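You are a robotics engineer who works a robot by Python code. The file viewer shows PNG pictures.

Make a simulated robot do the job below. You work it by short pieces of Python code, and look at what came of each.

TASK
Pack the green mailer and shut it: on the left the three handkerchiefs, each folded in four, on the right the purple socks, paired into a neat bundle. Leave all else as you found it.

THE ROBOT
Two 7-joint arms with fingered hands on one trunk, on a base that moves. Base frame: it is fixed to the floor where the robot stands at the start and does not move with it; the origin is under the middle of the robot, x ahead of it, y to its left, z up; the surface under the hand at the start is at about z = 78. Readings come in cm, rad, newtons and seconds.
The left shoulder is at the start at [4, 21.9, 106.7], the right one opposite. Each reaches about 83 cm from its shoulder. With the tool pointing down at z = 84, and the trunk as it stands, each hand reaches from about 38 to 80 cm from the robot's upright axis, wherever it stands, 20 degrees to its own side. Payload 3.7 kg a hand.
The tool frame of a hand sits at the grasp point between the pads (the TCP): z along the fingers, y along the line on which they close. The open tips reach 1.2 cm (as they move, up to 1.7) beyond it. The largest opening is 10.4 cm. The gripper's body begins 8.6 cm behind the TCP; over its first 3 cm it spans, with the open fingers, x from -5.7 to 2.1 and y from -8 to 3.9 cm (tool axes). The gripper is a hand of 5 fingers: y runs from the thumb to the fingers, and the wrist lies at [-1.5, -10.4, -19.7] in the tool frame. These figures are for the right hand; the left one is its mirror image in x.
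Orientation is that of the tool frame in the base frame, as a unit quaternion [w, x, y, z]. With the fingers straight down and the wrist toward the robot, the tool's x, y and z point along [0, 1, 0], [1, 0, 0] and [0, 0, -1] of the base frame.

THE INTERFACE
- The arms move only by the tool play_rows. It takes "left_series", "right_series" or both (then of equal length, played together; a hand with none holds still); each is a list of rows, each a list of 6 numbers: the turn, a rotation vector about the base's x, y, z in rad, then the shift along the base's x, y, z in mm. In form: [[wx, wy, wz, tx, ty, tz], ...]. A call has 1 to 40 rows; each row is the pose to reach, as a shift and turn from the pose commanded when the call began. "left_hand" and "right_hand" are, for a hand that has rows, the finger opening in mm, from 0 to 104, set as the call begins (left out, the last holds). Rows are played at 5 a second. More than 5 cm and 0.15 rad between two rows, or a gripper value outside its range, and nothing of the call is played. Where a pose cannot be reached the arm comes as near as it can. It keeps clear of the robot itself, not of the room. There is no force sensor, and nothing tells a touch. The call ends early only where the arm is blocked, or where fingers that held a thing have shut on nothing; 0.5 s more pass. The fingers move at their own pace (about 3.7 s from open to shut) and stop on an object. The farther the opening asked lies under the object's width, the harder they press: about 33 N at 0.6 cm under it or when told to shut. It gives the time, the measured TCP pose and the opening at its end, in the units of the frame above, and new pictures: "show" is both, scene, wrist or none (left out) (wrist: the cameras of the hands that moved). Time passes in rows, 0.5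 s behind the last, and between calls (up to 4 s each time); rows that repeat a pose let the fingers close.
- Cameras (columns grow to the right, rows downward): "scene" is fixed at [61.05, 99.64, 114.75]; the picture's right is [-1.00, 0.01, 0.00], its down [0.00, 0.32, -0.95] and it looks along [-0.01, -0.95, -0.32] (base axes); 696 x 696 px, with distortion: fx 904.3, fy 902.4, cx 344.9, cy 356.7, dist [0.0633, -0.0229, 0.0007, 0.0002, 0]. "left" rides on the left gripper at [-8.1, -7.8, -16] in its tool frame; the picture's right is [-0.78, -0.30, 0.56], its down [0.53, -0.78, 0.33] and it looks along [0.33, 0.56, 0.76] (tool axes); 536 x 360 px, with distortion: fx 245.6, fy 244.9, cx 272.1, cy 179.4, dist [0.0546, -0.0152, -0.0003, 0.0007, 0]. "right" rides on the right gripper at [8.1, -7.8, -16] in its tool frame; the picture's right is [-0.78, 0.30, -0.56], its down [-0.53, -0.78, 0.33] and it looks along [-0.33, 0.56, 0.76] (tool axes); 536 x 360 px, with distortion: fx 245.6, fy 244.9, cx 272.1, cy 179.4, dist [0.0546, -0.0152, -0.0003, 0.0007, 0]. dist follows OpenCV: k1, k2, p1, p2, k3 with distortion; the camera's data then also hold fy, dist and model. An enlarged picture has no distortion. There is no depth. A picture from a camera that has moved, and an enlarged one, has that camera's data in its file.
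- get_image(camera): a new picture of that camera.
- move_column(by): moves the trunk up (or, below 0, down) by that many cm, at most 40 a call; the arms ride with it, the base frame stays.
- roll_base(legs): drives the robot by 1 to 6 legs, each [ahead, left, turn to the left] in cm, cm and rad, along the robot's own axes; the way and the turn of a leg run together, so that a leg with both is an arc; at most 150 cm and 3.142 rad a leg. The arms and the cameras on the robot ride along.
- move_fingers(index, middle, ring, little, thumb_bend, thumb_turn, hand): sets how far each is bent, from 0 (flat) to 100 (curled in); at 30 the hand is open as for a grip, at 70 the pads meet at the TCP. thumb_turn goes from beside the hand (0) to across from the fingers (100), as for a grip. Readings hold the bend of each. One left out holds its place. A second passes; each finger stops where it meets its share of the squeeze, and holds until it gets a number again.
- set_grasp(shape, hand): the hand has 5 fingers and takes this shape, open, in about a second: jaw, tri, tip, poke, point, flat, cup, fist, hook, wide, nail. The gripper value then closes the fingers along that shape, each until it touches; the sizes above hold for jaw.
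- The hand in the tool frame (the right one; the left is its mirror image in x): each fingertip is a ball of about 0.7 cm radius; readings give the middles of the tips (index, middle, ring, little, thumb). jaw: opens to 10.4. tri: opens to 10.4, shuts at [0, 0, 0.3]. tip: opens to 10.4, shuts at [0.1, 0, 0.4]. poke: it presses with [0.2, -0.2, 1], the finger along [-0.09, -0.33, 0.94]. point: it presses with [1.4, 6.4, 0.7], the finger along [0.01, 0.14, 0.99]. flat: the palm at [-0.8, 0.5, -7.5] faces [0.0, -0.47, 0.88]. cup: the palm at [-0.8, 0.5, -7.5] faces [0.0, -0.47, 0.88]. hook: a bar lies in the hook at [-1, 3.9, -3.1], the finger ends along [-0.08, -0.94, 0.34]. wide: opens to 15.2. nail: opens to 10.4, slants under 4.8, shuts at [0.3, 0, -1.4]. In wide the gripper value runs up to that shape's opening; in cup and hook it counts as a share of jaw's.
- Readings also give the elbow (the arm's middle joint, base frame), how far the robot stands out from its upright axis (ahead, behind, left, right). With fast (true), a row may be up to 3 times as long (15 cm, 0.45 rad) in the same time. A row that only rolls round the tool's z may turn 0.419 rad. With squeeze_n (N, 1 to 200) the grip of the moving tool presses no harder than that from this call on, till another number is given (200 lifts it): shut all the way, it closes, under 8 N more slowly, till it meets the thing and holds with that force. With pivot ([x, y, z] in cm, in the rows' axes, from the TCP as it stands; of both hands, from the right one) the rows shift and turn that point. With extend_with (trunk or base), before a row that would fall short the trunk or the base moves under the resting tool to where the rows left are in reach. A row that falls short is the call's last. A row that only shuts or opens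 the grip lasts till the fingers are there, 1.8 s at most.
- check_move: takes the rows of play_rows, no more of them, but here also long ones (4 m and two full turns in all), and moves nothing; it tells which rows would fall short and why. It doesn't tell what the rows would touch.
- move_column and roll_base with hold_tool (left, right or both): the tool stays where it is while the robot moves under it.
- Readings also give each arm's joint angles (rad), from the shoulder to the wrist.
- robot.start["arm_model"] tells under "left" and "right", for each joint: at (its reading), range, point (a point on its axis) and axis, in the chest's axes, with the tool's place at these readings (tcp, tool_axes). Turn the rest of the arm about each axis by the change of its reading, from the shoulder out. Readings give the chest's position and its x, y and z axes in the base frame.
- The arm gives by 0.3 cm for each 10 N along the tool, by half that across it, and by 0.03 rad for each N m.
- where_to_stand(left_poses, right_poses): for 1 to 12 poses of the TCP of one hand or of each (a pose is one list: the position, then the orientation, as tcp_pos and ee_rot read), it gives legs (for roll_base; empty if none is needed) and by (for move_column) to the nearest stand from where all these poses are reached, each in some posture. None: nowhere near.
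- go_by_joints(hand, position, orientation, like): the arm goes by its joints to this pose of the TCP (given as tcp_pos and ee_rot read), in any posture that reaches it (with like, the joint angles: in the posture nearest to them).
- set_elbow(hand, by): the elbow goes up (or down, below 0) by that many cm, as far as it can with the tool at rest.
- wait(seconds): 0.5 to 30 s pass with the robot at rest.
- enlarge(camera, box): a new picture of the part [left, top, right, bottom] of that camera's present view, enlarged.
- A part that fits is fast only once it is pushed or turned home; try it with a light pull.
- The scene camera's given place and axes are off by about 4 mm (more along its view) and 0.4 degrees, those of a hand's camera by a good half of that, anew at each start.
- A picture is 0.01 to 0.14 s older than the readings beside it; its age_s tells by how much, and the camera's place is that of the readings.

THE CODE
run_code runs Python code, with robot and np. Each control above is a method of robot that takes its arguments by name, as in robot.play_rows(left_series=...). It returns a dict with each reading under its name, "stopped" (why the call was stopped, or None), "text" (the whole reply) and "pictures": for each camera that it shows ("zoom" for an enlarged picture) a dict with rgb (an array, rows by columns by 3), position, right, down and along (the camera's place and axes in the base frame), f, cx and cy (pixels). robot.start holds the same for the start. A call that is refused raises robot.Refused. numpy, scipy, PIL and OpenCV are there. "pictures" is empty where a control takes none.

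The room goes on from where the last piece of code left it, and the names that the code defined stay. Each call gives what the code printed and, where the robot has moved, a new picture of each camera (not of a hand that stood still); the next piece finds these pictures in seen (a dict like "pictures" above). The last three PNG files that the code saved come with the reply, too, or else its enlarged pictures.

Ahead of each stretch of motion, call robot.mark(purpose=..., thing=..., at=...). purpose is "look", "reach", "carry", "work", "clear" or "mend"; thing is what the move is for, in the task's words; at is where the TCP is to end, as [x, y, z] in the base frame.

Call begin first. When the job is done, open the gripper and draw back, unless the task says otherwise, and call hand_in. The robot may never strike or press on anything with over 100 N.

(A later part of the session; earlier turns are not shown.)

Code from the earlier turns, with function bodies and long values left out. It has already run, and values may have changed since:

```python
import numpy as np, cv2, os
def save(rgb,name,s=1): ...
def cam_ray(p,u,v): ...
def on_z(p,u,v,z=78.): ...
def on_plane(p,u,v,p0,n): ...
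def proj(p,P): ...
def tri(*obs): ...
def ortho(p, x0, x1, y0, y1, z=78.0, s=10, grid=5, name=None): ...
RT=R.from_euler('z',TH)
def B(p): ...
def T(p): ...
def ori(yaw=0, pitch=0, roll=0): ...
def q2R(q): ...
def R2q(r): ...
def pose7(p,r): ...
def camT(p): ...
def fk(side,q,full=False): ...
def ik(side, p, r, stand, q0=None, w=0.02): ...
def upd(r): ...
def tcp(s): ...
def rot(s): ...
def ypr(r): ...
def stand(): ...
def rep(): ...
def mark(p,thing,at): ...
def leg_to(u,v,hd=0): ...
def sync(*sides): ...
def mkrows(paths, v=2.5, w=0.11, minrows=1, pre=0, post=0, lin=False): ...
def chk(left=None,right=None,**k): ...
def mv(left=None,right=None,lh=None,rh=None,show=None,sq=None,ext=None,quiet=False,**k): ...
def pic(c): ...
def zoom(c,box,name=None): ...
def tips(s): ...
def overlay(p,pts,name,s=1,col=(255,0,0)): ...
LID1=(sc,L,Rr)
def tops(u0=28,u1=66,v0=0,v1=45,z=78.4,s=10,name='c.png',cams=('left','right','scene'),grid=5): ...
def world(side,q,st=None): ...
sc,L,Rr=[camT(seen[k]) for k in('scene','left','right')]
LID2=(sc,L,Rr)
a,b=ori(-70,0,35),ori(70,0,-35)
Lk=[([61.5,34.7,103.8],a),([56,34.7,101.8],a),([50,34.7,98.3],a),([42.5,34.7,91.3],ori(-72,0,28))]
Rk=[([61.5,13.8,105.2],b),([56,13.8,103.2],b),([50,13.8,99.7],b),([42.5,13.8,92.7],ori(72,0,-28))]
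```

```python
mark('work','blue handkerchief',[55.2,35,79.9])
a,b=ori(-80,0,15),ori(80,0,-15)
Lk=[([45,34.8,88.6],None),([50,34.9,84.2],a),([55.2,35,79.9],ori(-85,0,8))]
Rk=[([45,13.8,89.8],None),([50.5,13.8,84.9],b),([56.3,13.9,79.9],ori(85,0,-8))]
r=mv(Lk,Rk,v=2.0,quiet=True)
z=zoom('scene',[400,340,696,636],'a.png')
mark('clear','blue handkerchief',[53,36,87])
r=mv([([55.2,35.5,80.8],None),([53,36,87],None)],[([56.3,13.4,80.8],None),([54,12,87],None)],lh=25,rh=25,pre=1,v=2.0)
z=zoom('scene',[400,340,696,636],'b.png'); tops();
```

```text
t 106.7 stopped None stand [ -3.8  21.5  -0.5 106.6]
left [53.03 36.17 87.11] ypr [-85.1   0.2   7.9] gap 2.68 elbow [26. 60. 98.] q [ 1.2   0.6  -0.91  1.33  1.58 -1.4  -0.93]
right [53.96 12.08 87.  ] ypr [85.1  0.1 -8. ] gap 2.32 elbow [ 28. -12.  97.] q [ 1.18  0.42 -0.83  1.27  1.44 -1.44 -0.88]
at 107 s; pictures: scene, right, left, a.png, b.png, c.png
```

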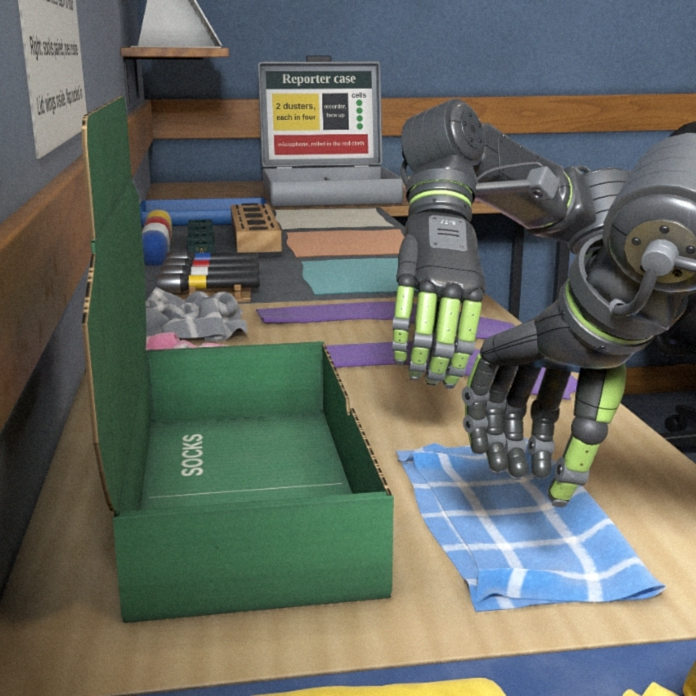

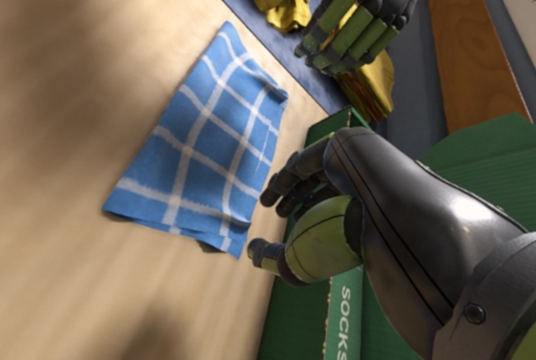

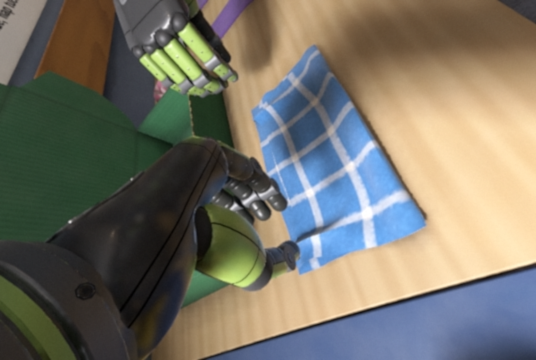

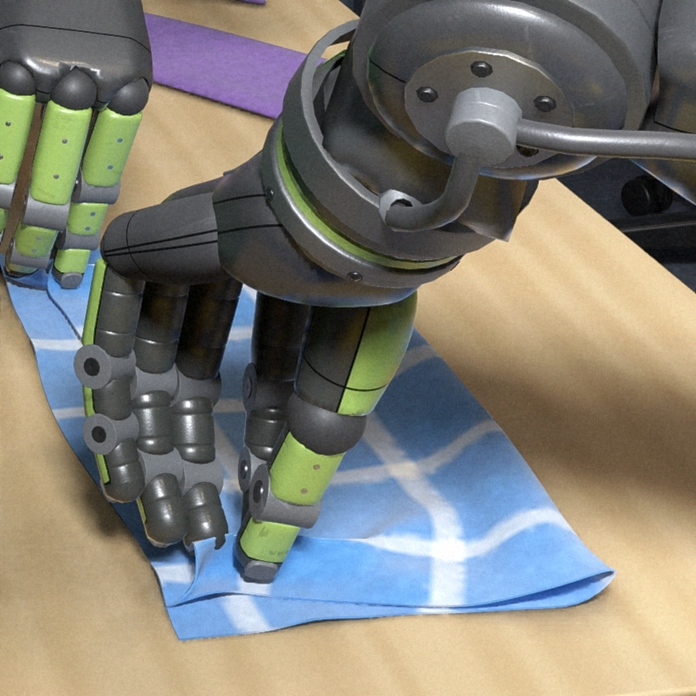

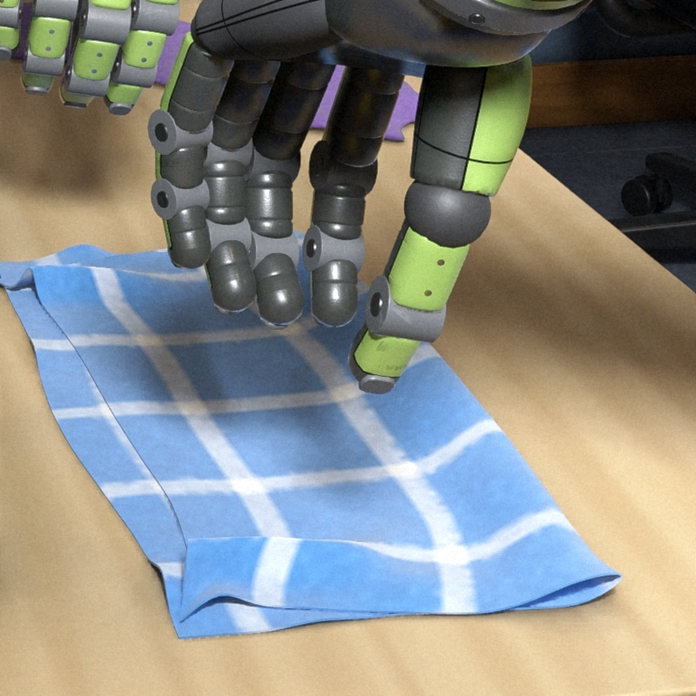

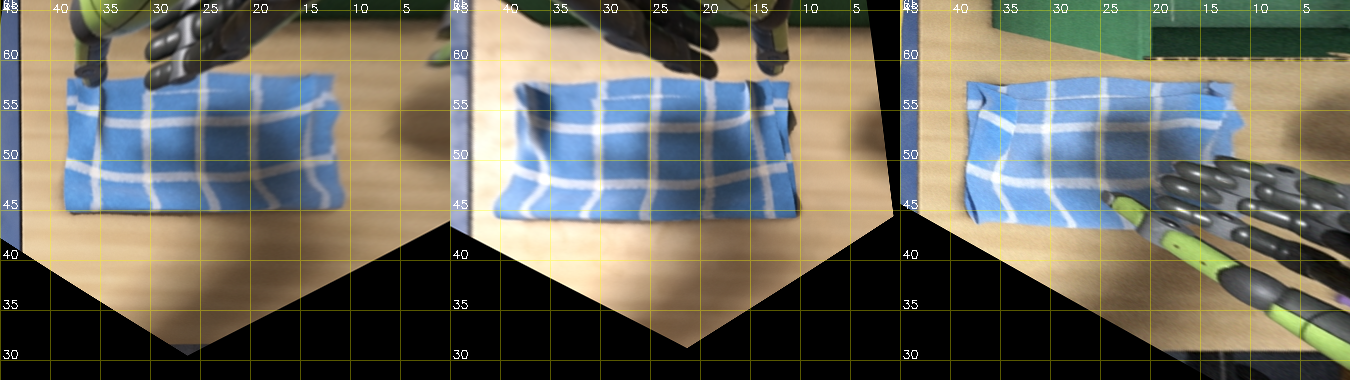

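```python
def cap(a,b,ra,rb=None,n=None):
    a=np.array(a,float);b=np.array(b,float); rb=ra if rb is None else rb; n=n or max(2,int(np.linalg.norm(b-a)/0.6)+1)
    return [np.r_[a+(b-a)*t,ra+(rb-ra)*t] for t in np.linspace(0,1,n)]
def hand_model(gap=0):
    g=gap/2; S=[]
    for x,xm,tz,pip,mcp in((0.6,0.9,0.4,(2.5,-2.6),(2.7,-7.4)),(-1.1,-1.0,0.4,(3.3,-2.5),(3.2,-7.6)),(-2.75,-2.8,0.05,(3.0,-2.6),(2.8,-7.5)),(-4.25,-4.5,-1.2,(2.1,-3.4),(2.0,-7.2))):
        P=[xm*.5+x*.5,pip[0]+min(g*.65,2.8),pip[1]-0.3*g]
        S+=cap([x,0.5+g,tz],P,.75,.95)+cap(P,[xm,*mcp],.95)
        S+=cap([xm,*mcp],[-1.5+(xm+1.8)*.75,-3.5,-11.5],1.1,1.7)
    S+=cap([0,-.75-g,.3],[.5,-2.1-.85*g,-1.4],.8,.95)+cap([.5,-2.1-.85*g,-1.4],[.85,-3.4-.4*g,-4.8],.95,1.2)+cap([.85,-3.4-.4*g,-4.8],[.9,-3.4,-8.5],1.3,1.5)
    S+=cap([-1.5,-5.5,-13.2],[-1.5,-7,-15.4],3.3,3.6,3)+[np.array([-1.5,-10.4,-19.7,5.0])]
    S+=[np.array([8.4,-8.4,-16.8,2.3])]+cap([8.4,-8.4,-16.8],[1,-10,-19],.6)
    return np.array(S)
def hand_at(side,p,r,gap=0):
    S=hand_model(gap).copy()
    if side=='left': S[:,0]*=-1
    S[:,:3]=(RT.inv()*r).apply(S[:,:3])+np.array(p,float); return S
def dist_box(S,lo,hi):
    d=np.maximum(np.maximum(np.array(lo)-S[:,:3],S[:,:3]-np.array(hi)),0); return float((np.linalg.norm(d,axis=1)-S[:,3]).min())
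def dist_hh(A,Bq): return float((np.linalg.norm(A[:,None,:3]-Bq[None,:,:3],axis=2)-A[:,None,3]-Bq[None,:,3]).min())
sc,L,Rr=[pic(k) for k in('scene','left','right')]
s2,L2,R2=LID2; s1,L1,R1=LID1
save(L2['rgb'],'a.png',2);save(R2['rgb'],'b.png',2)
zoom('scene',[40,80,340,660],'c.png');
```

```text
at 107 s; pictures: a.png, b.png, c.png
```

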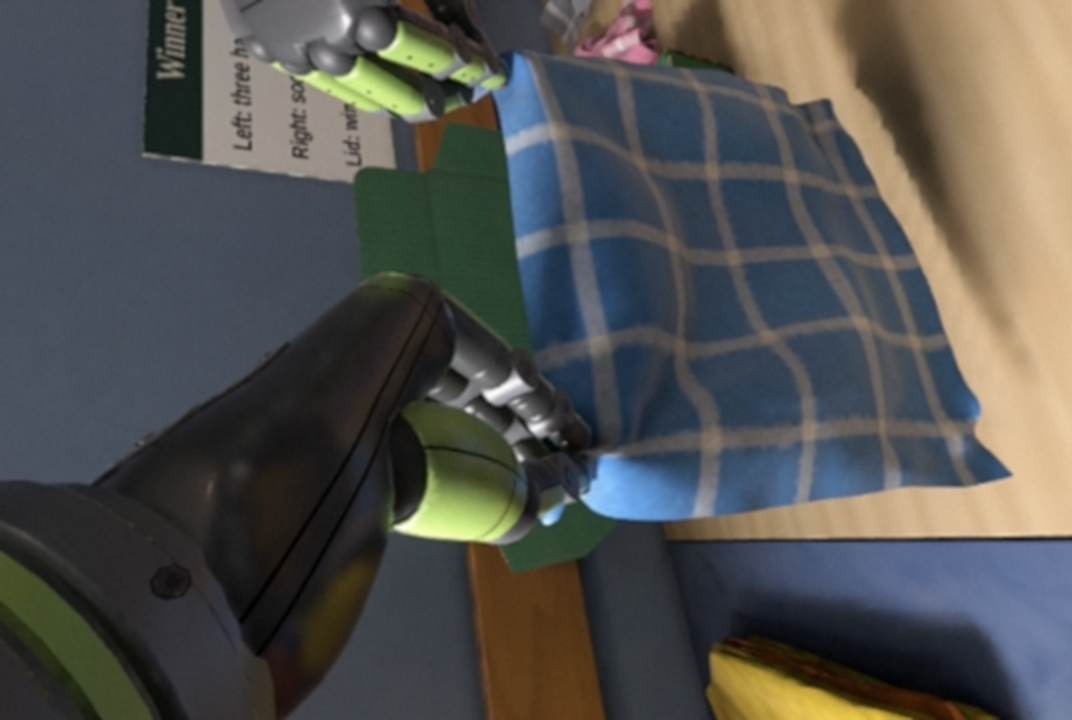

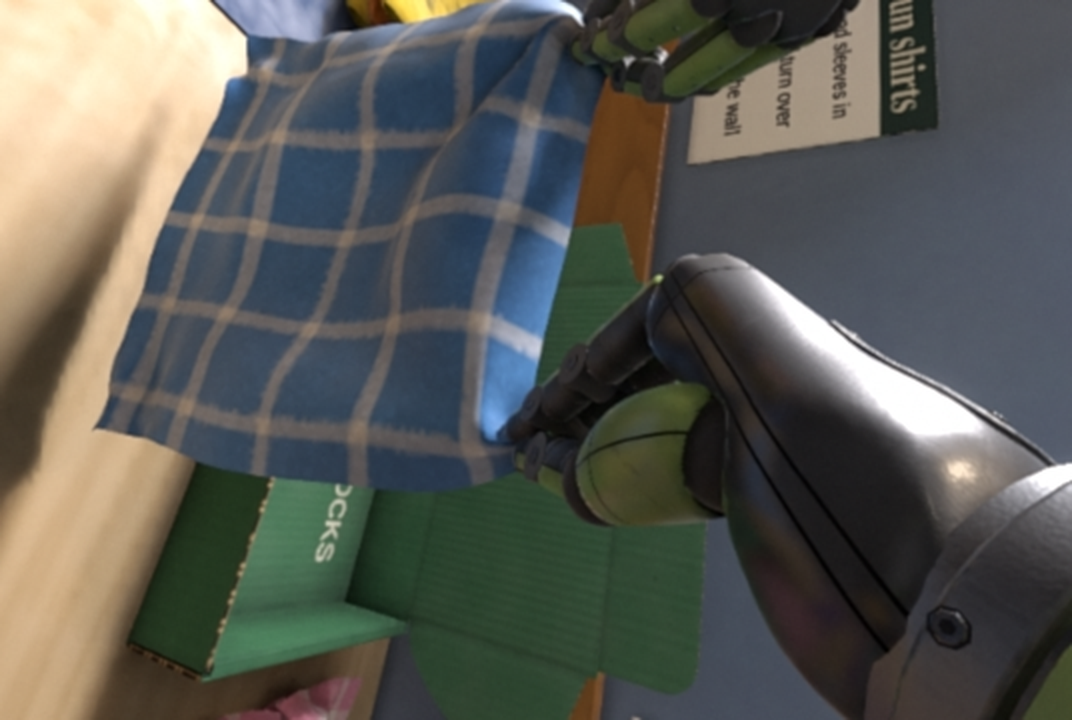

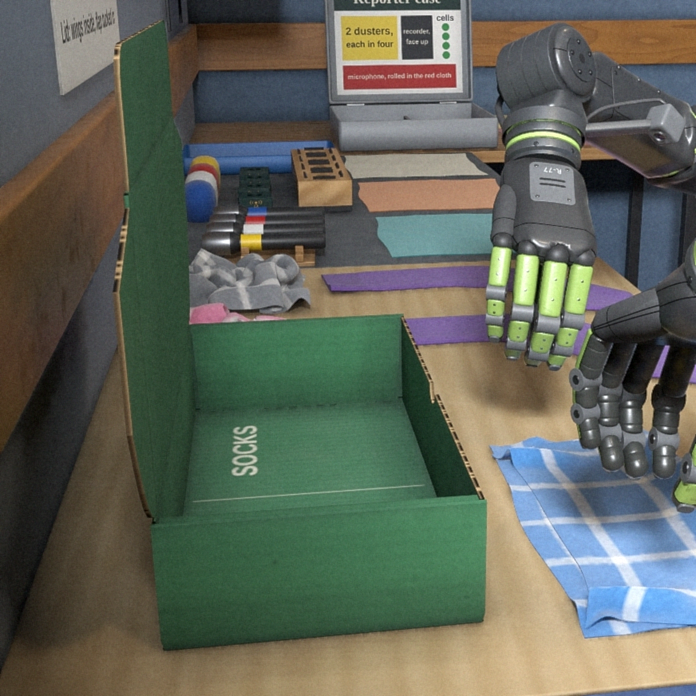

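```python
WALLS={'front':([63.5,0,78],[63.9,35.7,86.4]),'back':([81.3,0,78],[81.8,35.7,86.4]),'lid':([81.6,-7,86.4],[83,42.5,112]),'left':([63.5,34.6,78],[81.8,35.7,86.4]),'right':([63.5,0,78],[81.8,1.1,86.4])}
def clear(side,p,r,gap=0):
    S=hand_at(side,p,r,gap); return {k:round(dist_box(S,*w),1) for k,w in WALLS.items()}
def both(pl,rl,pr,rr,gap=0):
    print(' L',clear('left',pl,rl,gap),'\n R',clear('right',pr,rr,gap),' hh',round(dist_hh(hand_at('left',pl,rl,gap),hand_at('right',pr,rr,gap)),1))
print('table'); both([46.2,24.8,79.4],ori(-90),[54.8,24.8,79.4],ori(90),3)
both([46.2,24.8,79.4],ori(-90),[54.8,24.8,79.4],ori(90),0)
for rl,rr in [(ori(-90,0,5),ori(90,15,-15)),(ori(-90,15,5),ori(80,20,-20)),(ori(-85,20,8),ori(75,25,-20)),(ori(-90,20,5),ori(90,25,-22))]:
    print(ypr(rl).round(),ypr(rr).round()); both([67.3,20.5,80.5],rl,[75.9,20.5,80.5],rr,0); both([67.3,20.5,80.5],rl,[75.9,20.5,80.5],rr,2)
    for u0 in (3,5,7):
        st=(u0,24,0,106.6); o=[]
        for s,p,r in(('left',[67.3,20.5,80.5],rl),('right',[75.9,20.5,80.5],rr),('right',[75.5,33,100],rr)):
            q,e,el=ik(s,p,r,st,q0=[1.2,.3,-.8,.8,1.3,-1.3,-1]); o.append((round(e,1),q[3].round(2)))
        print('   u0',u0,o)
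chk([([48,31,86],ori(-90)),([46.2,24.8,83],ori(-90)),([46.2,24.8,79.3],ori(-90))],[([55,18,86],ori(90)),([54.8,24.8,83],ori(90)),([54.8,24.8,79.3],ori(90))]);
```

```text
table
 L {'front': 11.7, 'back': 29.5, 'lid': 28.9, 'left': 14.1, 'right': 23.4} 
 R {'front': 3.1, 'back': 20.9, 'lid': 20.3, 'left': 7.0, 'right': 14.7}  hh 1.0
 L {'front': 11.7, 'back': 29.5, 'lid': 28.9, 'left': 14.1, 'right': 24.1} 
 R {'front': 3.1, 'back': 20.9, 'lid': 20.3, 'left': 7.8, 'right': 14.7}  hh 1.0
[-90.  -0.   5.] [ 90.  15. -15.]
 L {'front': 0.6, 'back': 9.0, 'lid': 9.3, 'left': 8.0, 'right': 15.1} 
 R {'front': 3.2, 'back': 0.9, 'lid': 1.6, 'left': 10.7, 'right': 6.0}  hh -0.6
 L {'front': 0.6, 'back': 9.0, 'lid': 9.3, 'left': 8.0, 'right': 14.5} 
 R {'front': 3.2, 'back': 0.9, 'lid': 1.6, 'left': 10.1, 'right': 6.0}  hh -0.6
   u0 3 [(np.float64(0.8), np.float64(0.13)), (np.float64(3.6), np.float64(0.13)), (np.float64(4.4), np.float64(0.13))]
   u0 5 [(np.float64(0.0), np.float64(0.44)), (np.float64(2.2), np.float64(0.13)), (np.float64(3.1), np.float64(0.13))]
   u0 7 [(np.float64(0.0), np.float64(0.72)), (np.float64(0.8), np.float64(0.13)), (np.float64(1.8), np.float64(0.13))]
[-90.  15.   5.] [ 80.  20. -20.]
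 L {'front': 0.5, 'back': 9.0, 'lid': 9.3, 'left': 4.3, 'right': 15.9} 
 R {'front': 2.3, 'back': 1.2, 'lid': 1.9, 'left': 11.0, 'right': 4.5}  hh -1.1
 L {'front': 0.5, 'back': 9.0, 'lid': 9.3, 'left': 4.3, 'right': 15.4} 
 R {'front': 2.3, 'back': 1.0, 'lid': 1.8, 'left': 10.5, 'right': 4.5}  hh -1.1
   u0 3 [(np.float64(0.5), np.float64(0.13)), (np.float64(0.8), np.float64(0.13)), (np.float64(1.4), np.float64(0.13))]
   u0 5 [(np.float64(0.0), np.float64(0.53)), (np.float64(0.0), np.float64(0.48)), (np.float64(0.0), np.float64(0.13))]
   u0 7 [(np.float64(0.0), np.float64(0.78)), (np.float64(0.0), np.float64(0.75)), (np.float64(0.0), np.float64(0.63))]
[-85.  20.   8.] [ 75.  25. -20.]
 L {'front': -0.5, 'back': 9.2, 'lid': 9.6, 'left': 3.0, 'right': 16.3} 
 R {'front': 2.3, 'back': 1.4, 'lid': 2.0, 'left': 11.4, 'right': 3.0}  hh -0.4
 L {'front': -0.5, 'back': 9.1, 'lid': 9.5, 'left': 3.0, 'right': 15.8} 
 R {'front': 2.3, 'back': 1.1, 'lid': 1.9, 'left': 10.9, 'right': 3.0}  hh -0.6
   u0 3 [(np.float64(0.0), np.float64(0.6)), (np.float64(0.0), np.float64(0.3)), (np.float64(0.1), np.float64(0.13))]
   u0 5 [(np.float64(0.0), np.float64(0.82)), (np.float64(0.0), np.float64(0.67)), (np.float64(0.0), np.float64(0.61))]
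   u0 7 [(np.float64(0.0), np.float64(0.99)), (np.float64(0.0), np.float64(0.87)), (np.float64(0.0), np.float64(0.83))]
[-90.  20.   5.] [ 90.  25. -22.]
 L {'front': 0.4, 'back': 9.0, 'lid': 9.3, 'left': 2.9, 'right': 16.2} 
 R {'front': 0.2, 'back': 1.2, 'lid': 2.0, 'left': 11.3, 'right': 2.1}  hh -0.8
 L {'front': 0.4, 'back': 9.0, 'lid': 9.3, 'left': 2.9, 'right': 15.7} 
 R {'front': 0.2, 'back': 1.2, 'lid': 2.0, 'left': 10.8, 'right': 2.1}  hh -0.9
   u0 3 [(np.float64(0.5), np.float64(0.13)), (np.float64(2.4), np.float64(0.13)), (np.float64(2.3), np.float64(0.13))]
   u0 5 [(np.float64(0.0), np.float64(0.53)), (np.float64(1.0), np.float64(0.13)), (np.float64(0.9), np.float64(0.13))]
   u0 7 [(np.float64(0.0), np.float64(0.78)), (np.float64(0.0), np.float64(0.4)), (np.float64(0.0), np.float64(0.41))]
9 rows: every row is in reach
left fingertips at the last pose, as now bent (base frame): [[41.6, 29.4, 79.0], [43.3, 29.6, 79.0], [44.9, 29.8, 79.4], [46.5, 29.9, 80.6], [41.6, 33.4, 79.1]]
right fingertips at the last pose, as now bent (base frame): [[49.6, 34.6, 78.9], [51.3, 34.7, 78.9], [52.9, 35.0, 79.3], [54.4, 35.5, 80.5], [50.8, 30.6, 79.0]]
at 107 s; pictures: scene
```

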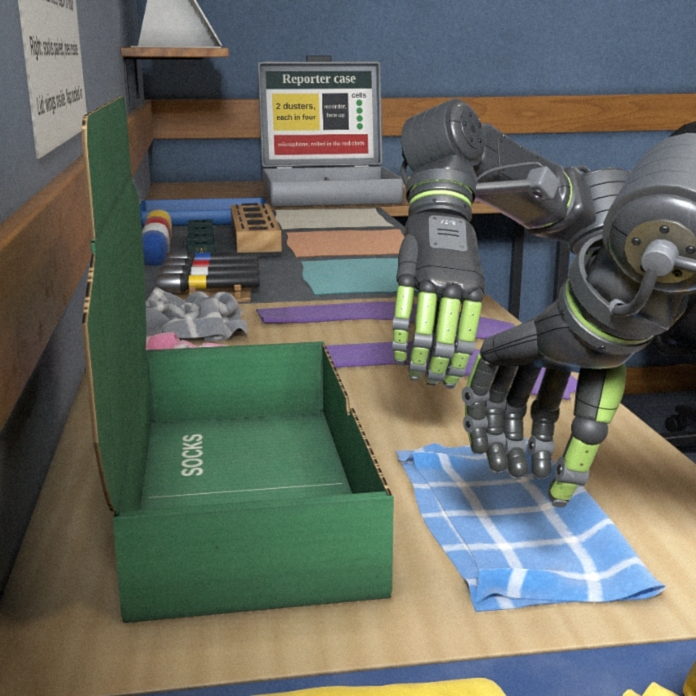

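```python
from scipy.optimize import minimize
def wrist(side,p,r): 
    return np.array(p)+(RT.inv()*r).apply([1.5 if side=='left' else -1.5,-10.5,-19.7])
def shoulder(side,st): return np.array([st[0]+3.85,st[1]+(21.7 if side=='left' else -21.7),st[3]])
def evalcfg(x,near,st,D=8.6,vv=20.5):
    far='right' if near=='left' else 'left'; sg={'left':-1,'right':1}
    pn=[x[0],vv-sg[near]*x[7],80.5]; pf=[x[0]+D,vv-sg[far]*x[7],80.5]
    rn=ori(sg[near]*x[1],x[2],-sg[near]*x[3]); rf=ori(sg[far]*x[4],x[5],-sg[far]*x[6])
    A=hand_at(near,pn,rn,1.);Bq=hand_at(far,pf,rf,1.)
    c=[dist_box(A,*w) for w in WALLS.values()]+[dist_box(Bq,*w) for w in WALLS.values()]+[dist_hh(A,Bq),A[:,2].min()*0+(A[:,2]-A[:,3]).min()-77.5,(Bq[:,2]-Bq[:,3]).min()-77.5]
    re=[60-np.linalg.norm(wrist(near,pn,rn)-shoulder(near,st)),60-np.linalg.norm(wrist(far,pf,rf)-shoulder(far,st))]
    return min(c),min(re),c
from scipy.optimize import differential_evolution
for u0 in(4,8,13):
    st=(u0,21.5,0,106.6)
    def f(x):
        c,re,_=evalcfg(x,'left',st); return -c+3*max(0,-re)+0.004*(abs(x[1]-90)+abs(x[4]-90)+abs(x[3])+abs(x[6])+.5*abs(x[2])+.5*abs(x[5]))
    s=differential_evolution(f,[(66,68.5),(55,110),(-20,35),(-15,25),(50,110),(-20,35),(-15,25),(0,0.3)],maxiter=25,popsize=10,seed=1,tol=1e-3,polish=False)
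    c,re,cc=evalcfg(s.x,'left',st); print(u0,s.x.round(1),round(c,2),round(re,1),np.round(cc,1))
```

```text
4 [68.1 77.5 21.1 -1.1 58.2 31.4  9.6  0.3] 0.56 0.2 [ 0.7  7.7  8.1  2.4 16.6  0.6  0.6  1.2 11.9  1.7  0.6  1.5  1.3]
8 [66.7 90.8 26.6 -3.  66.9 29.7  1.2  0.2] 0.93 0.7 [ 1.   8.6  7.1  1.  16.6  2.6  0.9  1.6 12.   1.2  1.1  1.4  1.3]
13 [66.7 94.8 27.3 -0.6 91.3 29.9  6.2  0.3] 0.92 0.1 [ 1.   8.7  6.7  0.9 16.6  1.6  1.1  1.5 11.6  1.   0.9  1.4  1.3]
at 107 s; pictures: none, as the robot has not moved
```

```python
mark('reach','blue handkerchief',[46.1,24.8,79])
r=mv([([47,31,85.5],ori(-90,0,3)),([46.0,25,82.5],ori(-90,0,0))],[([55.5,18,85.5],ori(90,0,-3)),([54.9,24.8,82.5],ori(90,0,0))],lh=32,rh=32,v=2.5)
tops(40,64,6,44,s=16,z=78.35,cams=('left','right'),grid=2);
```

```text
t 108.9 stopped None stand [ -3.8  21.5  -0.5 106.6]
left [45.9  25.08 82.6 ] ypr [-90.  -0.   0.] gap 3.36 elbow [27. 55. 95.] q [ 1.11  0.45 -0.99  1.48  1.53 -1.37 -0.7 ]
right [54.85 24.88 82.45] ypr [90.1 -0.  -0.1] gap 3.04 elbow [31.  0. 98.] q [ 1.26  0.02 -0.9   0.76  1.41 -1.4  -1.01]
at 109 s; pictures: scene, right, left, c.png
```

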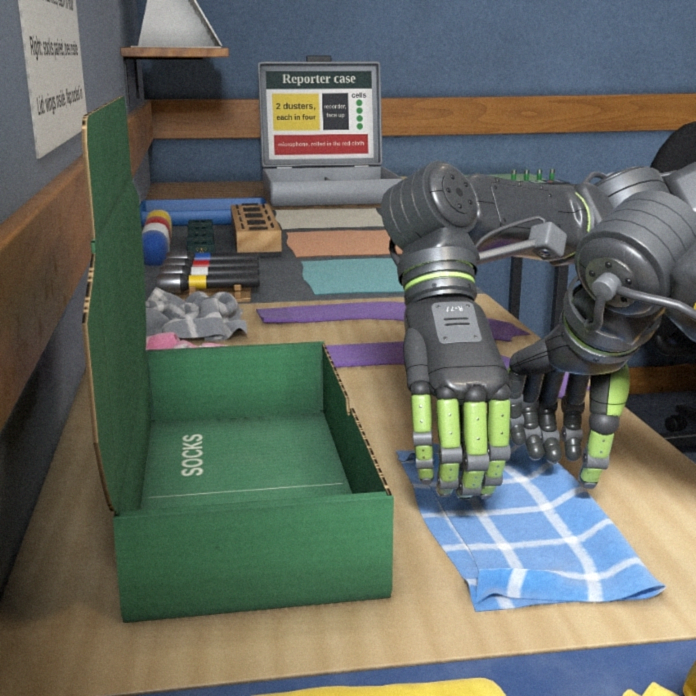

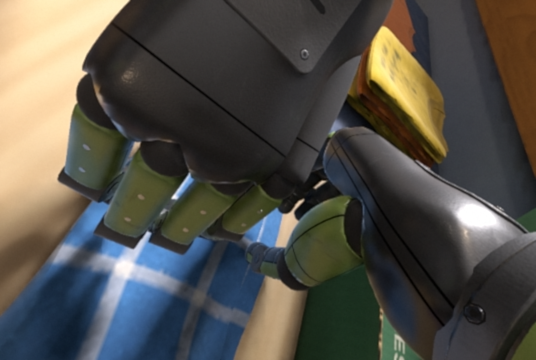

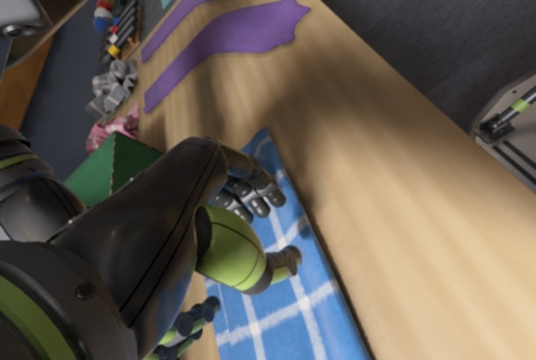

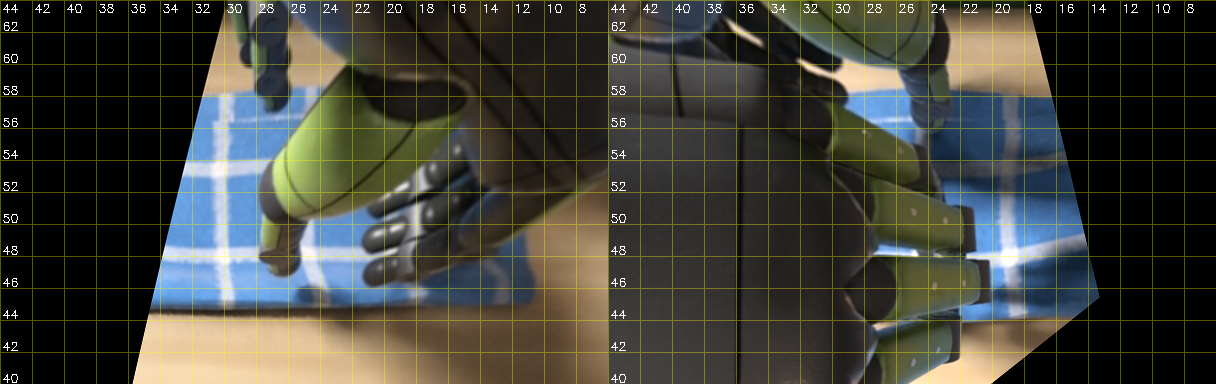

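```python
r=mv([([46.15,24.75,78.9],None)],[([54.9,24.85,78.85],None)],v=1.6)
r=mv([(None,None)],[(None,None)],lh=0,rh=0,sq=16,post=1)
print(r['left_fingertips'],r['right_fingertips'])
zoom('scene',[400,400,680,640],'a.png');zoom('left',[220,150,380,290],'b.png');
```

```text
t 110.2 stopped None stand [ -3.8  21.5  -0.5 106.7]
left [46.05 24.82 79.35] ypr [-89.9   0.2   0.2] gap 3.32 elbow [27. 55. 94.] q [ 1.07  0.44 -1.02  1.45  1.51 -1.31 -0.76]
right [54.86 24.99 79.35] ypr [90.   0.2 -0.4] gap 3.12 elbow [30.  1. 97.] q [ 1.22  0.   -0.9   0.71  1.39 -1.35 -1.07]
!! right off by [-0.14  0.26  0.58] 0.009
t 112.4 stopped None stand [ -3.8  21.5  -0.5 106.7]
left [46.1  24.76 79.44] ypr [-90.    0.3   0.3] gap 0.0 elbow [27. 55. 94.] q [ 1.07  0.44 -1.02  1.44  1.51 -1.31 -0.76]
right [54.76 25.11 79.43] ypr [90.1  0.3 -0.4] gap 0.0 elbow [30.  1. 97.] q [ 1.22  0.   -0.9   0.71  1.4  -1.35 -1.07]
[[-0.44, 0.27, 0.44], [1.11, 0.23, 0.52], [2.89, 0.01, 0.04], [4.24, 0.06, -1.2], [0.03, -1.08, 0.4]] [[0.34, 0.49, 0.52], [-1.06, 0.32, 0.42], [-2.68, -0.11, -0.07], [-4.23, 0.2, -1.22], [-0.12, -0.83, 0.37]]
at 112 s; pictures: scene, right, left, a.png, b.png
```

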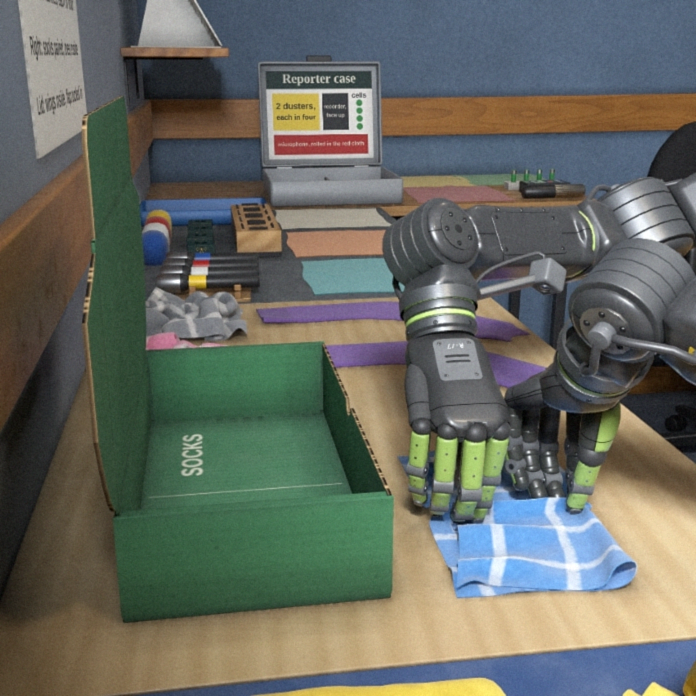

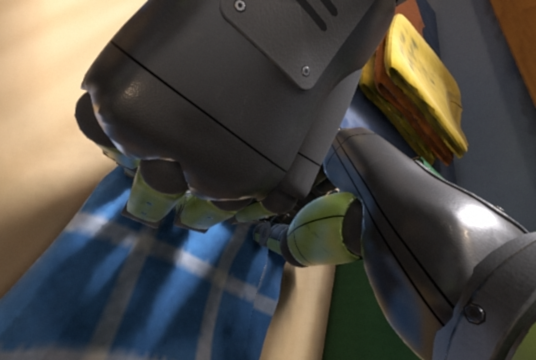

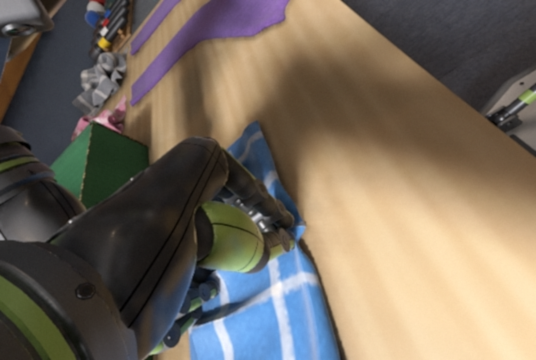

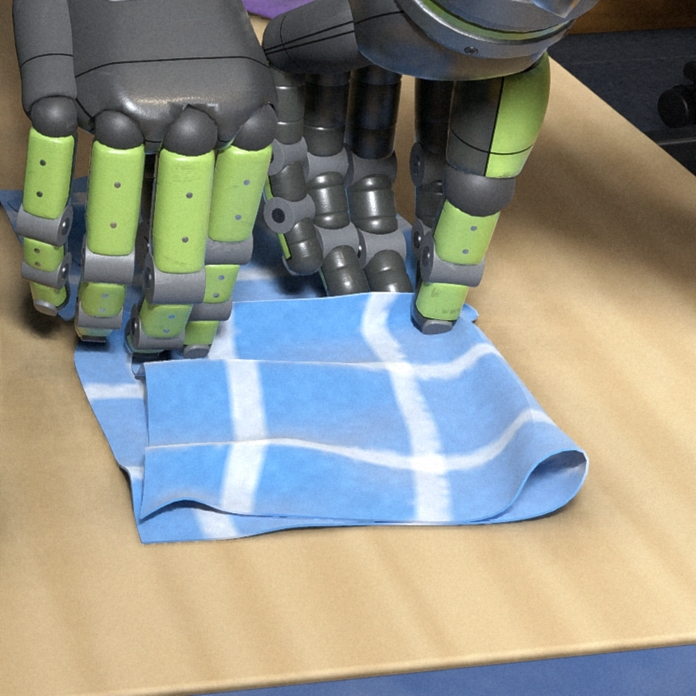

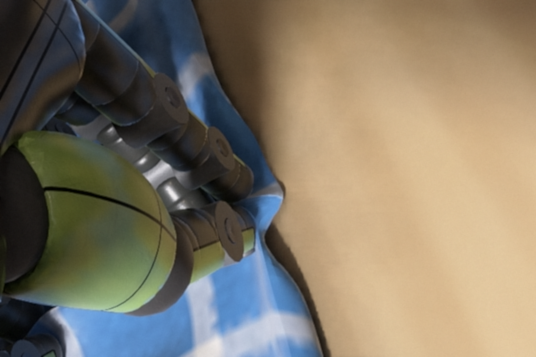

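```python
mark('carry','blue handkerchief',[50,25,86])
r=mv([([46.2,24.8,85],ori(-90,6,0))],[([54.9,24.9,85],ori(88,6,0))],v=1.8)
print(r['left_fingertips'],r['right_fingertips'])
zoom('scene',[400,380,680,640],'a.png');zoom('left',[150,100,420,360],'b.png');
```

```text
t 114.4 stopped None stand [ -3.8  21.5  -0.5 106.6]
left [46.1  24.87 85.09] ypr [-90.    6.2   0.1] gap 0.0 elbow [27. 56. 95.] q [ 1.1   0.48 -0.93  1.49  1.61 -1.35 -0.74]
right [54.83 25.04 84.97] ypr [88.   6.1  0.1] gap 0.0 elbow [31. -2. 98.] q [ 1.25  0.08 -0.87  0.85  1.48 -1.37 -0.96]
[[-0.44, 0.27, 0.44], [1.18, 0.31, 0.46], [2.89, 0.01, 0.04], [4.24, 0.06, -1.2], [0.08, -1.13, 0.4]] [[0.44, 0.61, 0.47], [-1.06, 0.32, 0.42], [-2.68, -0.11, -0.07], [-4.23, 0.2, -1.22], [-0.02, -0.69, 0.35]]
at 115 s; pictures: scene, right, left, a.png, b.png
```

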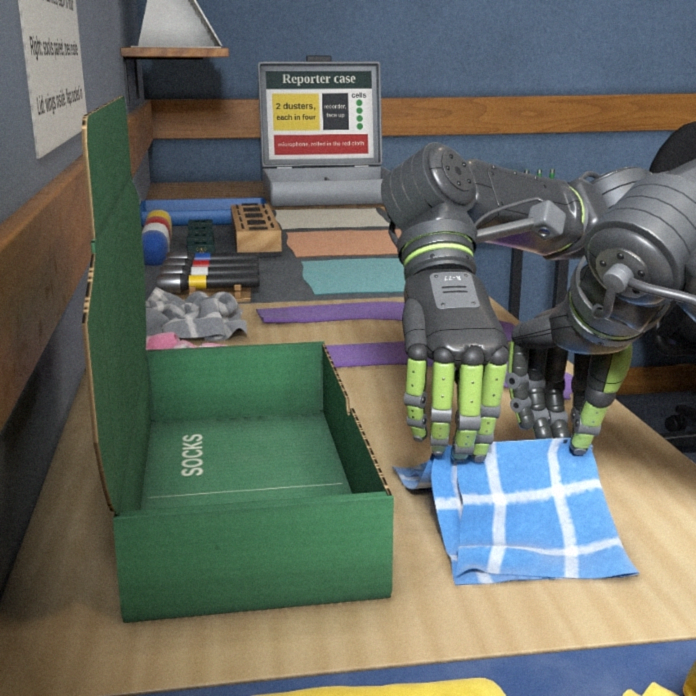

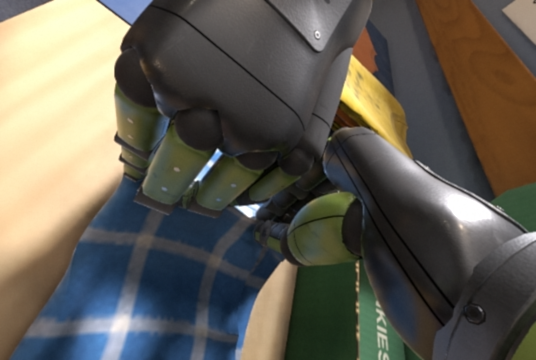

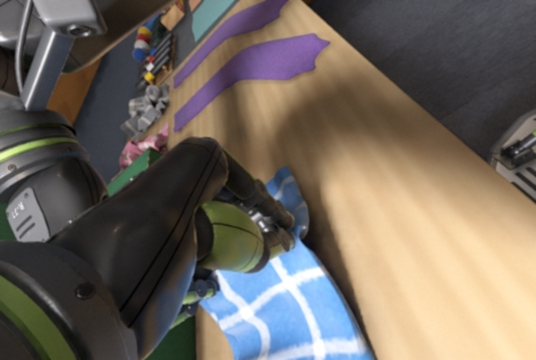

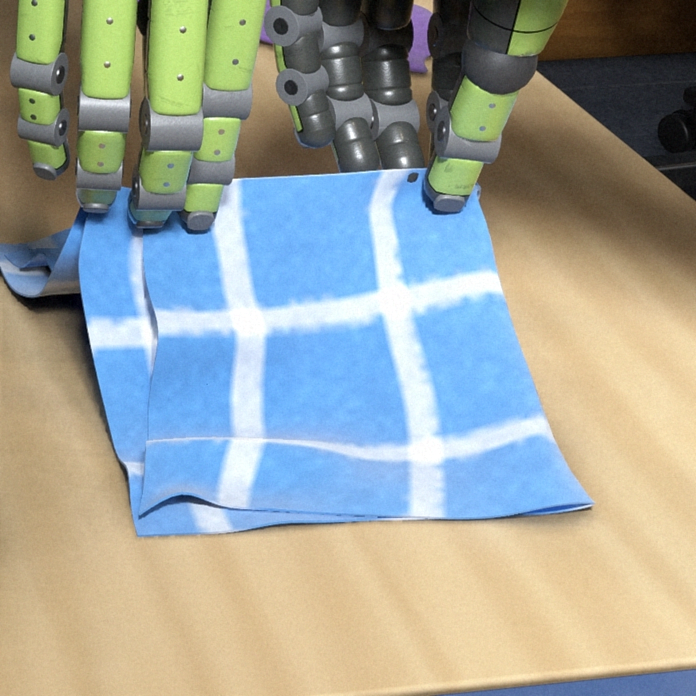

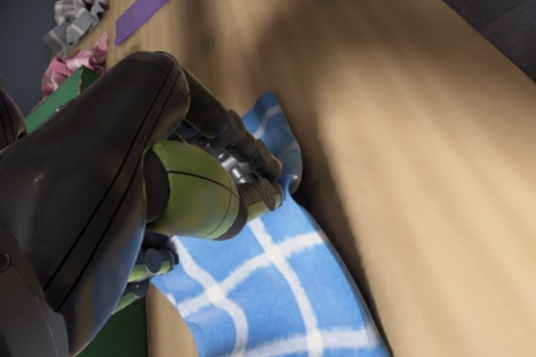

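```python
for rl,rr in [(ori(-90,15,0),ori(72,28,-2)),(ori(-90,20,-1),ori(72,28,-2)),(ori(-90,10,0),ori(75,28,0))]:
    both([66.8,20.6,80.5],rl,[75.5,20.3,80.5],rr,0)
    print([ik(s,p,r,(9.5,22,0,106.6),q0=[1.2,.3,-.8,.8,1.3,-1.3,-1])[0].round(2) for s,p,r in(('left',[66.8,20.6,80.5],rl),('right',[75.5,20.3,80.5],rr),('right',[75,32,100],rr))])
hl,hr=ori(-90,17,0),ori(72,26,-2)
Lk=[([46.5,25,93],ori(-90,12,0)),([48,26,101.5],hl)];Rk=[([55.2,25,93],ori(80,16,-1)),([56.7,26,101.5],hr)]
chk(Lk,Rk)
mark('carry','blue handkerchief',[48,26,101.5])
r=mv(Lk,Rk,v=2.5)
zoom('scene',[380,180,680,560],'a.png');
```

```text
L {'front': 0.6, 'back': 9.0, 'lid': 8.3, 'left': 4.2, 'right': 16.0} 
 R {'front': 2.6, 'back': 0.7, 'lid': 1.3, 'left': 12.0, 'right': 1.8}  hh 0.7
[array([ 1.06,  0.15, -0.72,  0.92,  1.52, -1.35, -1.13]), array([ 1.06,  0.13, -0.55,  0.68,  1.56, -1.09, -1.27]), array([ 1.4 , -0.05, -0.64,  0.69,  1.44, -1.1 , -0.83])]
 L {'front': 0.7, 'back': 8.9, 'lid': 8.0, 'left': 2.8, 'right': 16.3} 
 R {'front': 2.6, 'back': 0.7, 'lid': 1.3, 'left': 12.0, 'right': 1.8}  hh 0.9
[array([ 1.04,  0.15, -0.67,  0.89,  1.57, -1.36, -1.19]), array([ 1.06,  0.13, -0.55,  0.68,  1.56, -1.09, -1.27]), array([ 1.4 , -0.05, -0.64,  0.69,  1.44, -1.1 , -0.83])]
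 L {'front': 0.6, 'back': 9.0, 'lid': 8.3, 'left': 5.4, 'right': 15.7} 
 R {'front': 2.7, 'back': 0.6, 'lid': 1.1, 'left': 11.9, 'right': 1.7}  hh 0.9
[array([ 1.1 ,  0.14, -0.77,  0.92,  1.47, -1.37, -1.08]), array([ 1.16,  0.07, -0.52,  0.44,  1.6 , -1.19, -1.41]), array([ 1.48, -0.11, -0.59,  0.48,  1.52, -1.17, -0.98])]
8 rows: every row is in reach
left fingertips at the last pose, as now bent (base frame): [[43.1, 32.4, 101.3], [44.7, 32.6, 101.2], [46.3, 33.2, 101.5], [47.7, 33.7, 102.8], [43.5, 33.8, 100.9]]
right fingertips at the last pose, as now bent (base frame): [[51.9, 34.9, 101.3], [53.4, 34.4, 101.2], [54.8, 33.6, 101.5], [56.3, 33.0, 102.8], [52.1, 33.7, 100.8]]
t 117.0 stopped None stand [ -3.8  21.5  -0.5 106.7]
left [ 47.93  26.07 101.59] ypr [-90.1  17.    0.3] gap 0.0 elbow [ 29.  56. 101.] q [ 1.34  0.45 -0.76  1.35  1.82 -1.49 -0.7 ]
right [ 56.62  26.11 101.53] ypr [72.  25.9 -2. ] gap 0.0 elbow [ 31.  -5. 100.] q [ 1.29  0.18 -0.68  1.18  1.44 -1.19 -0.54]
at 117 s; pictures: scene, right, left, a.png
```

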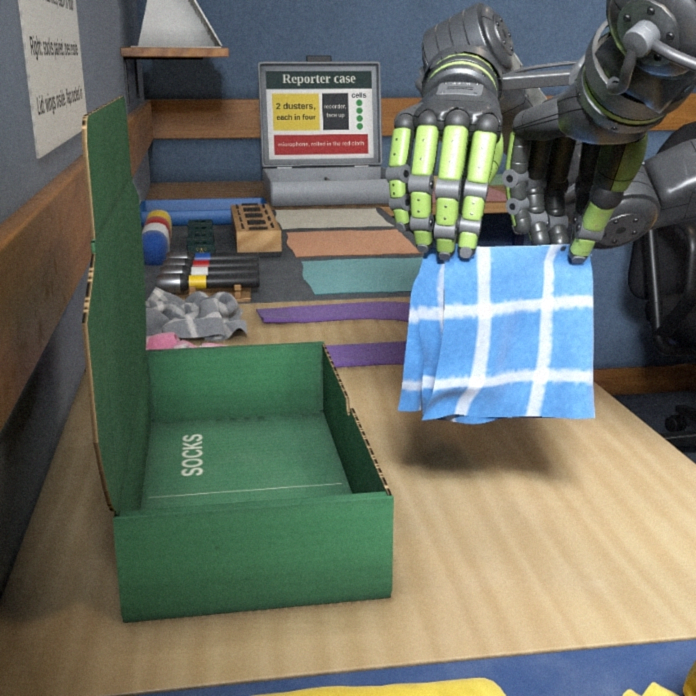

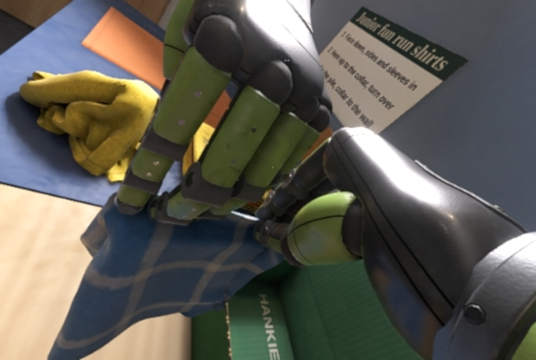

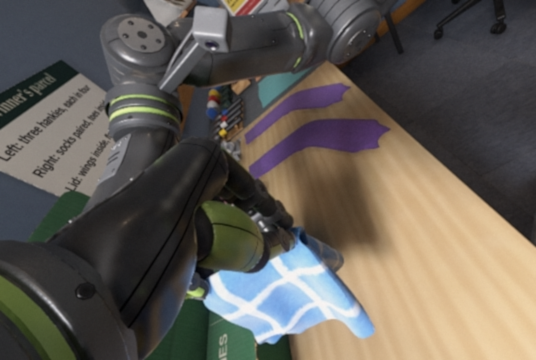

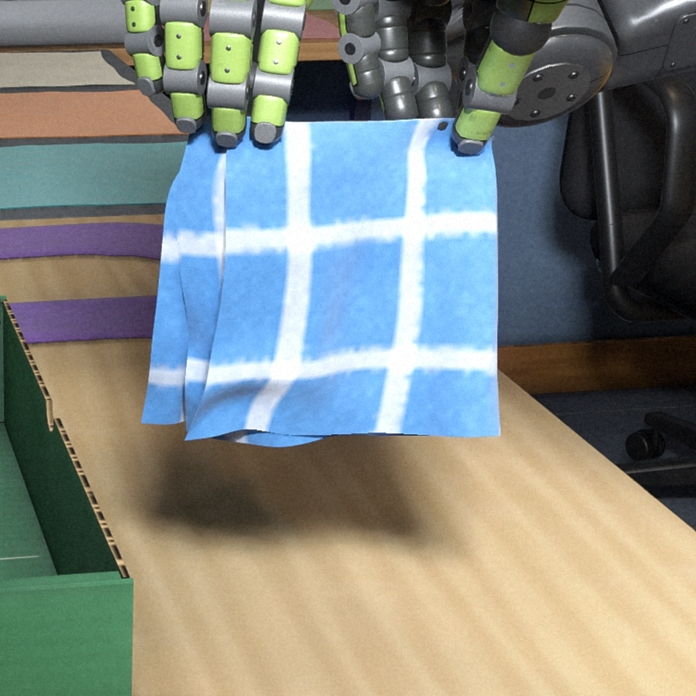

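```python
sc,L,Rr=[camT(seen[k]) for k in('scene','left','right')]
print('left half near',tri((sc,594,417),(L,374,335)),tri((sc,594,417),(Rr,84,252)))
print('right half near',tri((L,338,271),(Rr,48,358)), on_plane(L,338,271,[0,0,89],[0,0,1]))
print('left half far',tri((sc,422,419),(L,258,342)), 'right half far',on_plane(sc,399,411,[0,0,89],[0,0,1]),on_plane(Rr,235,305,[0,0,89],[0,0,1]))
zoom('left',[200,200,420,360],'a.png');zoom('right',[30,180,300,360],'b.png');
```

```text
left half near (array([47.45, 31.49, 89.37]), [0.16, 0.16]) (array([47.11, 29.7 , 88.54]), [0.62, 0.62])
right half near (array([49.03, 22.91, 85.68]), [0.98, 0.98]) [48.85420309 24.78133678 89.        ]
left half far (array([59.96, 28.73, 89.3 ]), [0.63, 0.63]) right half far [60.98905101 27.48078138 89.        ] [62.65078225 25.37671624 89.        ]
at 117 s; pictures: a.png, b.png
```

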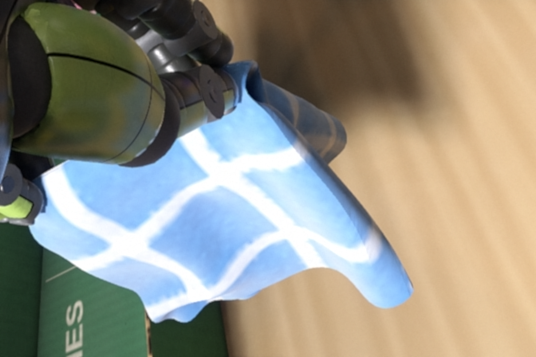

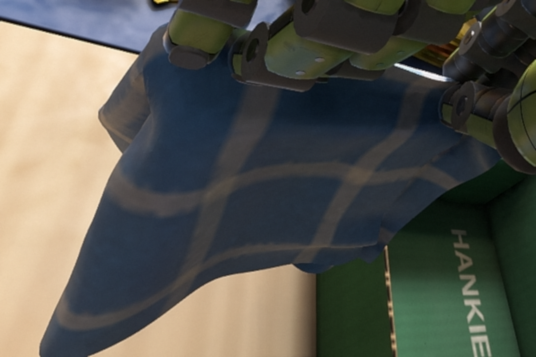

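```python
mark('carry','blue handkerchief',[61.3,29.6,101.5])
r=upd(robot.roll_base(legs=[leg_to(9.5,25)])); rep(); sync()
keysL=[[66.8,40.8,101],[66.8,40.5,95],[66.8,33,91],[66.9,27,86.5],[66.9,22.8,82.8],[66.9,20.9,80.5]]
keysR=[[75.3,39.5,101],[75.3,39.2,95],[75.4,32.4,91],[75.5,26.8,86.5],[75.5,22.6,82.8],[75.5,20.7,80.5]]
for a,b in zip(keysL,keysR): both(a,hl,b,hr)
chk([(p,hl) for p in keysL],[(p,hr) for p in keysR]);
```

```text
t 119.1 stopped None stand [9.600e+00 2.470e+01 1.000e-01 1.067e+02]
left [ 61.19  29.95 101.61] ypr [-89.6  17.2  -0.1] gap 0.0 elbow [ 42.  60. 101.] q [ 1.34  0.45 -0.76  1.36  1.83 -1.49 -0.69]
right [ 69.94  30.08 101.55] ypr [72.6 26.3 -2.2] gap 0.0 elbow [ 44.  -2. 100.] q [ 1.29  0.18 -0.68  1.19  1.44 -1.19 -0.55]
 L {'front': 14.5, 'back': 18.6, 'lid': 9.2, 'left': 14.3, 'right': 40.4} 
 R {'front': 17.1, 'back': 14.8, 'lid': 1.2, 'left': 13.6, 'right': 29.8}  hh 1.1
 L {'front': 8.9, 'back': 14.2, 'lid': 9.2, 'left': 8.6, 'right': 37.9} 
 R {'front': 12.6, 'back': 9.2, 'lid': 1.2, 'left': 7.7, 'right': 25.1}  hh 1.1
 L {'front': 4.2, 'back': 11.1, 'lid': 9.2, 'left': 3.4, 'right': 29.6} 
 R {'front': 10.3, 'back': 5.0, 'lid': 1.1, 'left': 3.9, 'right': 17.6}  hh 0.8
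 L {'front': 1.6, 'back': 9.5, 'lid': 8.2, 'left': 3.4, 'right': 22.8} 
 R {'front': 8.2, 'back': 1.6, 'lid': 1.0, 'left': 6.1, 'right': 10.7}  hh 0.7
 L {'front': 0.9, 'back': 9.1, 'lid': 8.2, 'left': 4.6, 'right': 18.3} 
 R {'front': 5.3, 'back': 0.8, 'lid': 1.0, 'left': 9.6, 'right': 5.4}  hh 0.7
 L {'front': 0.7, 'back': 8.9, 'lid': 8.2, 'left': 3.5, 'right': 16.4} 
 R {'front': 3.1, 'back': 0.7, 'lid': 1.3, 'left': 11.5, 'right': 2.6}  hh 0.7
19 rows: every row is in reach
left fingertips at the last pose, as now bent (base frame): [[62.7, 30.1, 80.2], [64.2, 30.4, 80.1], [65.9, 31.0, 80.4], [67.3, 31.5, 81.7], [63.1, 31.5, 79.8]]
right fingertips at the last pose, as now bent (base frame): [[71.3, 32.3, 80.2], [72.8, 31.8, 80.2], [74.2, 31.0, 80.5], [75.7, 30.5, 81.8], [71.5, 31.1, 79.8]]
at 120 s; pictures: scene, right, left
```

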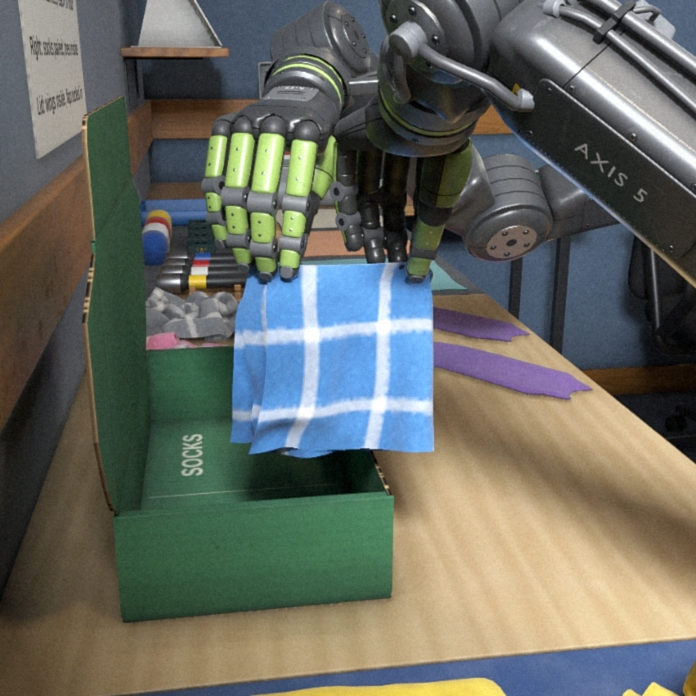

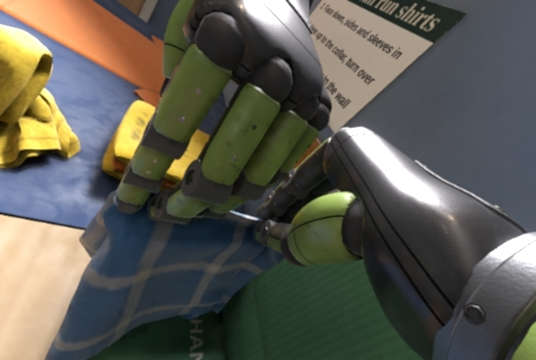

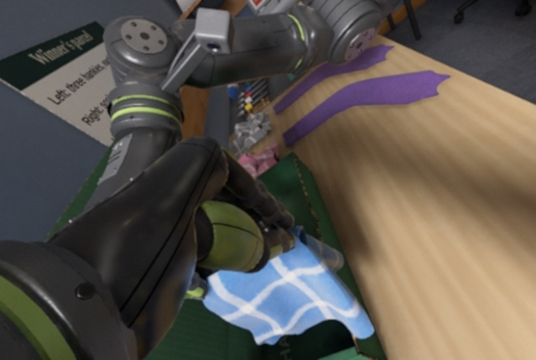

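```python
mark('carry','blue handkerchief',keysL[-1])
r=mv([(p,hl) for p in keysL[:4]],[(p,hr) for p in keysR[:4]],v=2.6)
zoom('scene',[100,300,420,620],'a.png');
```

```text
t 123.7 stopped None stand [9.600e+00 2.470e+01 1.000e-01 1.067e+02]
left [66.91 26.99 86.44] ypr [-90.1  16.7  -0.2] gap 0.0 elbow [42. 55. 96.] q [ 1.16  0.29 -0.81  1.03  1.7  -1.37 -1.05]
right [75.51 26.8  86.47] ypr [72.2 26.1 -2.2] gap 0.0 elbow [44. -2. 98.] q [ 1.25  0.23 -1.02  0.82  1.89 -0.93 -1.06]
at 124 s; pictures: scene, right, left, a.png
```

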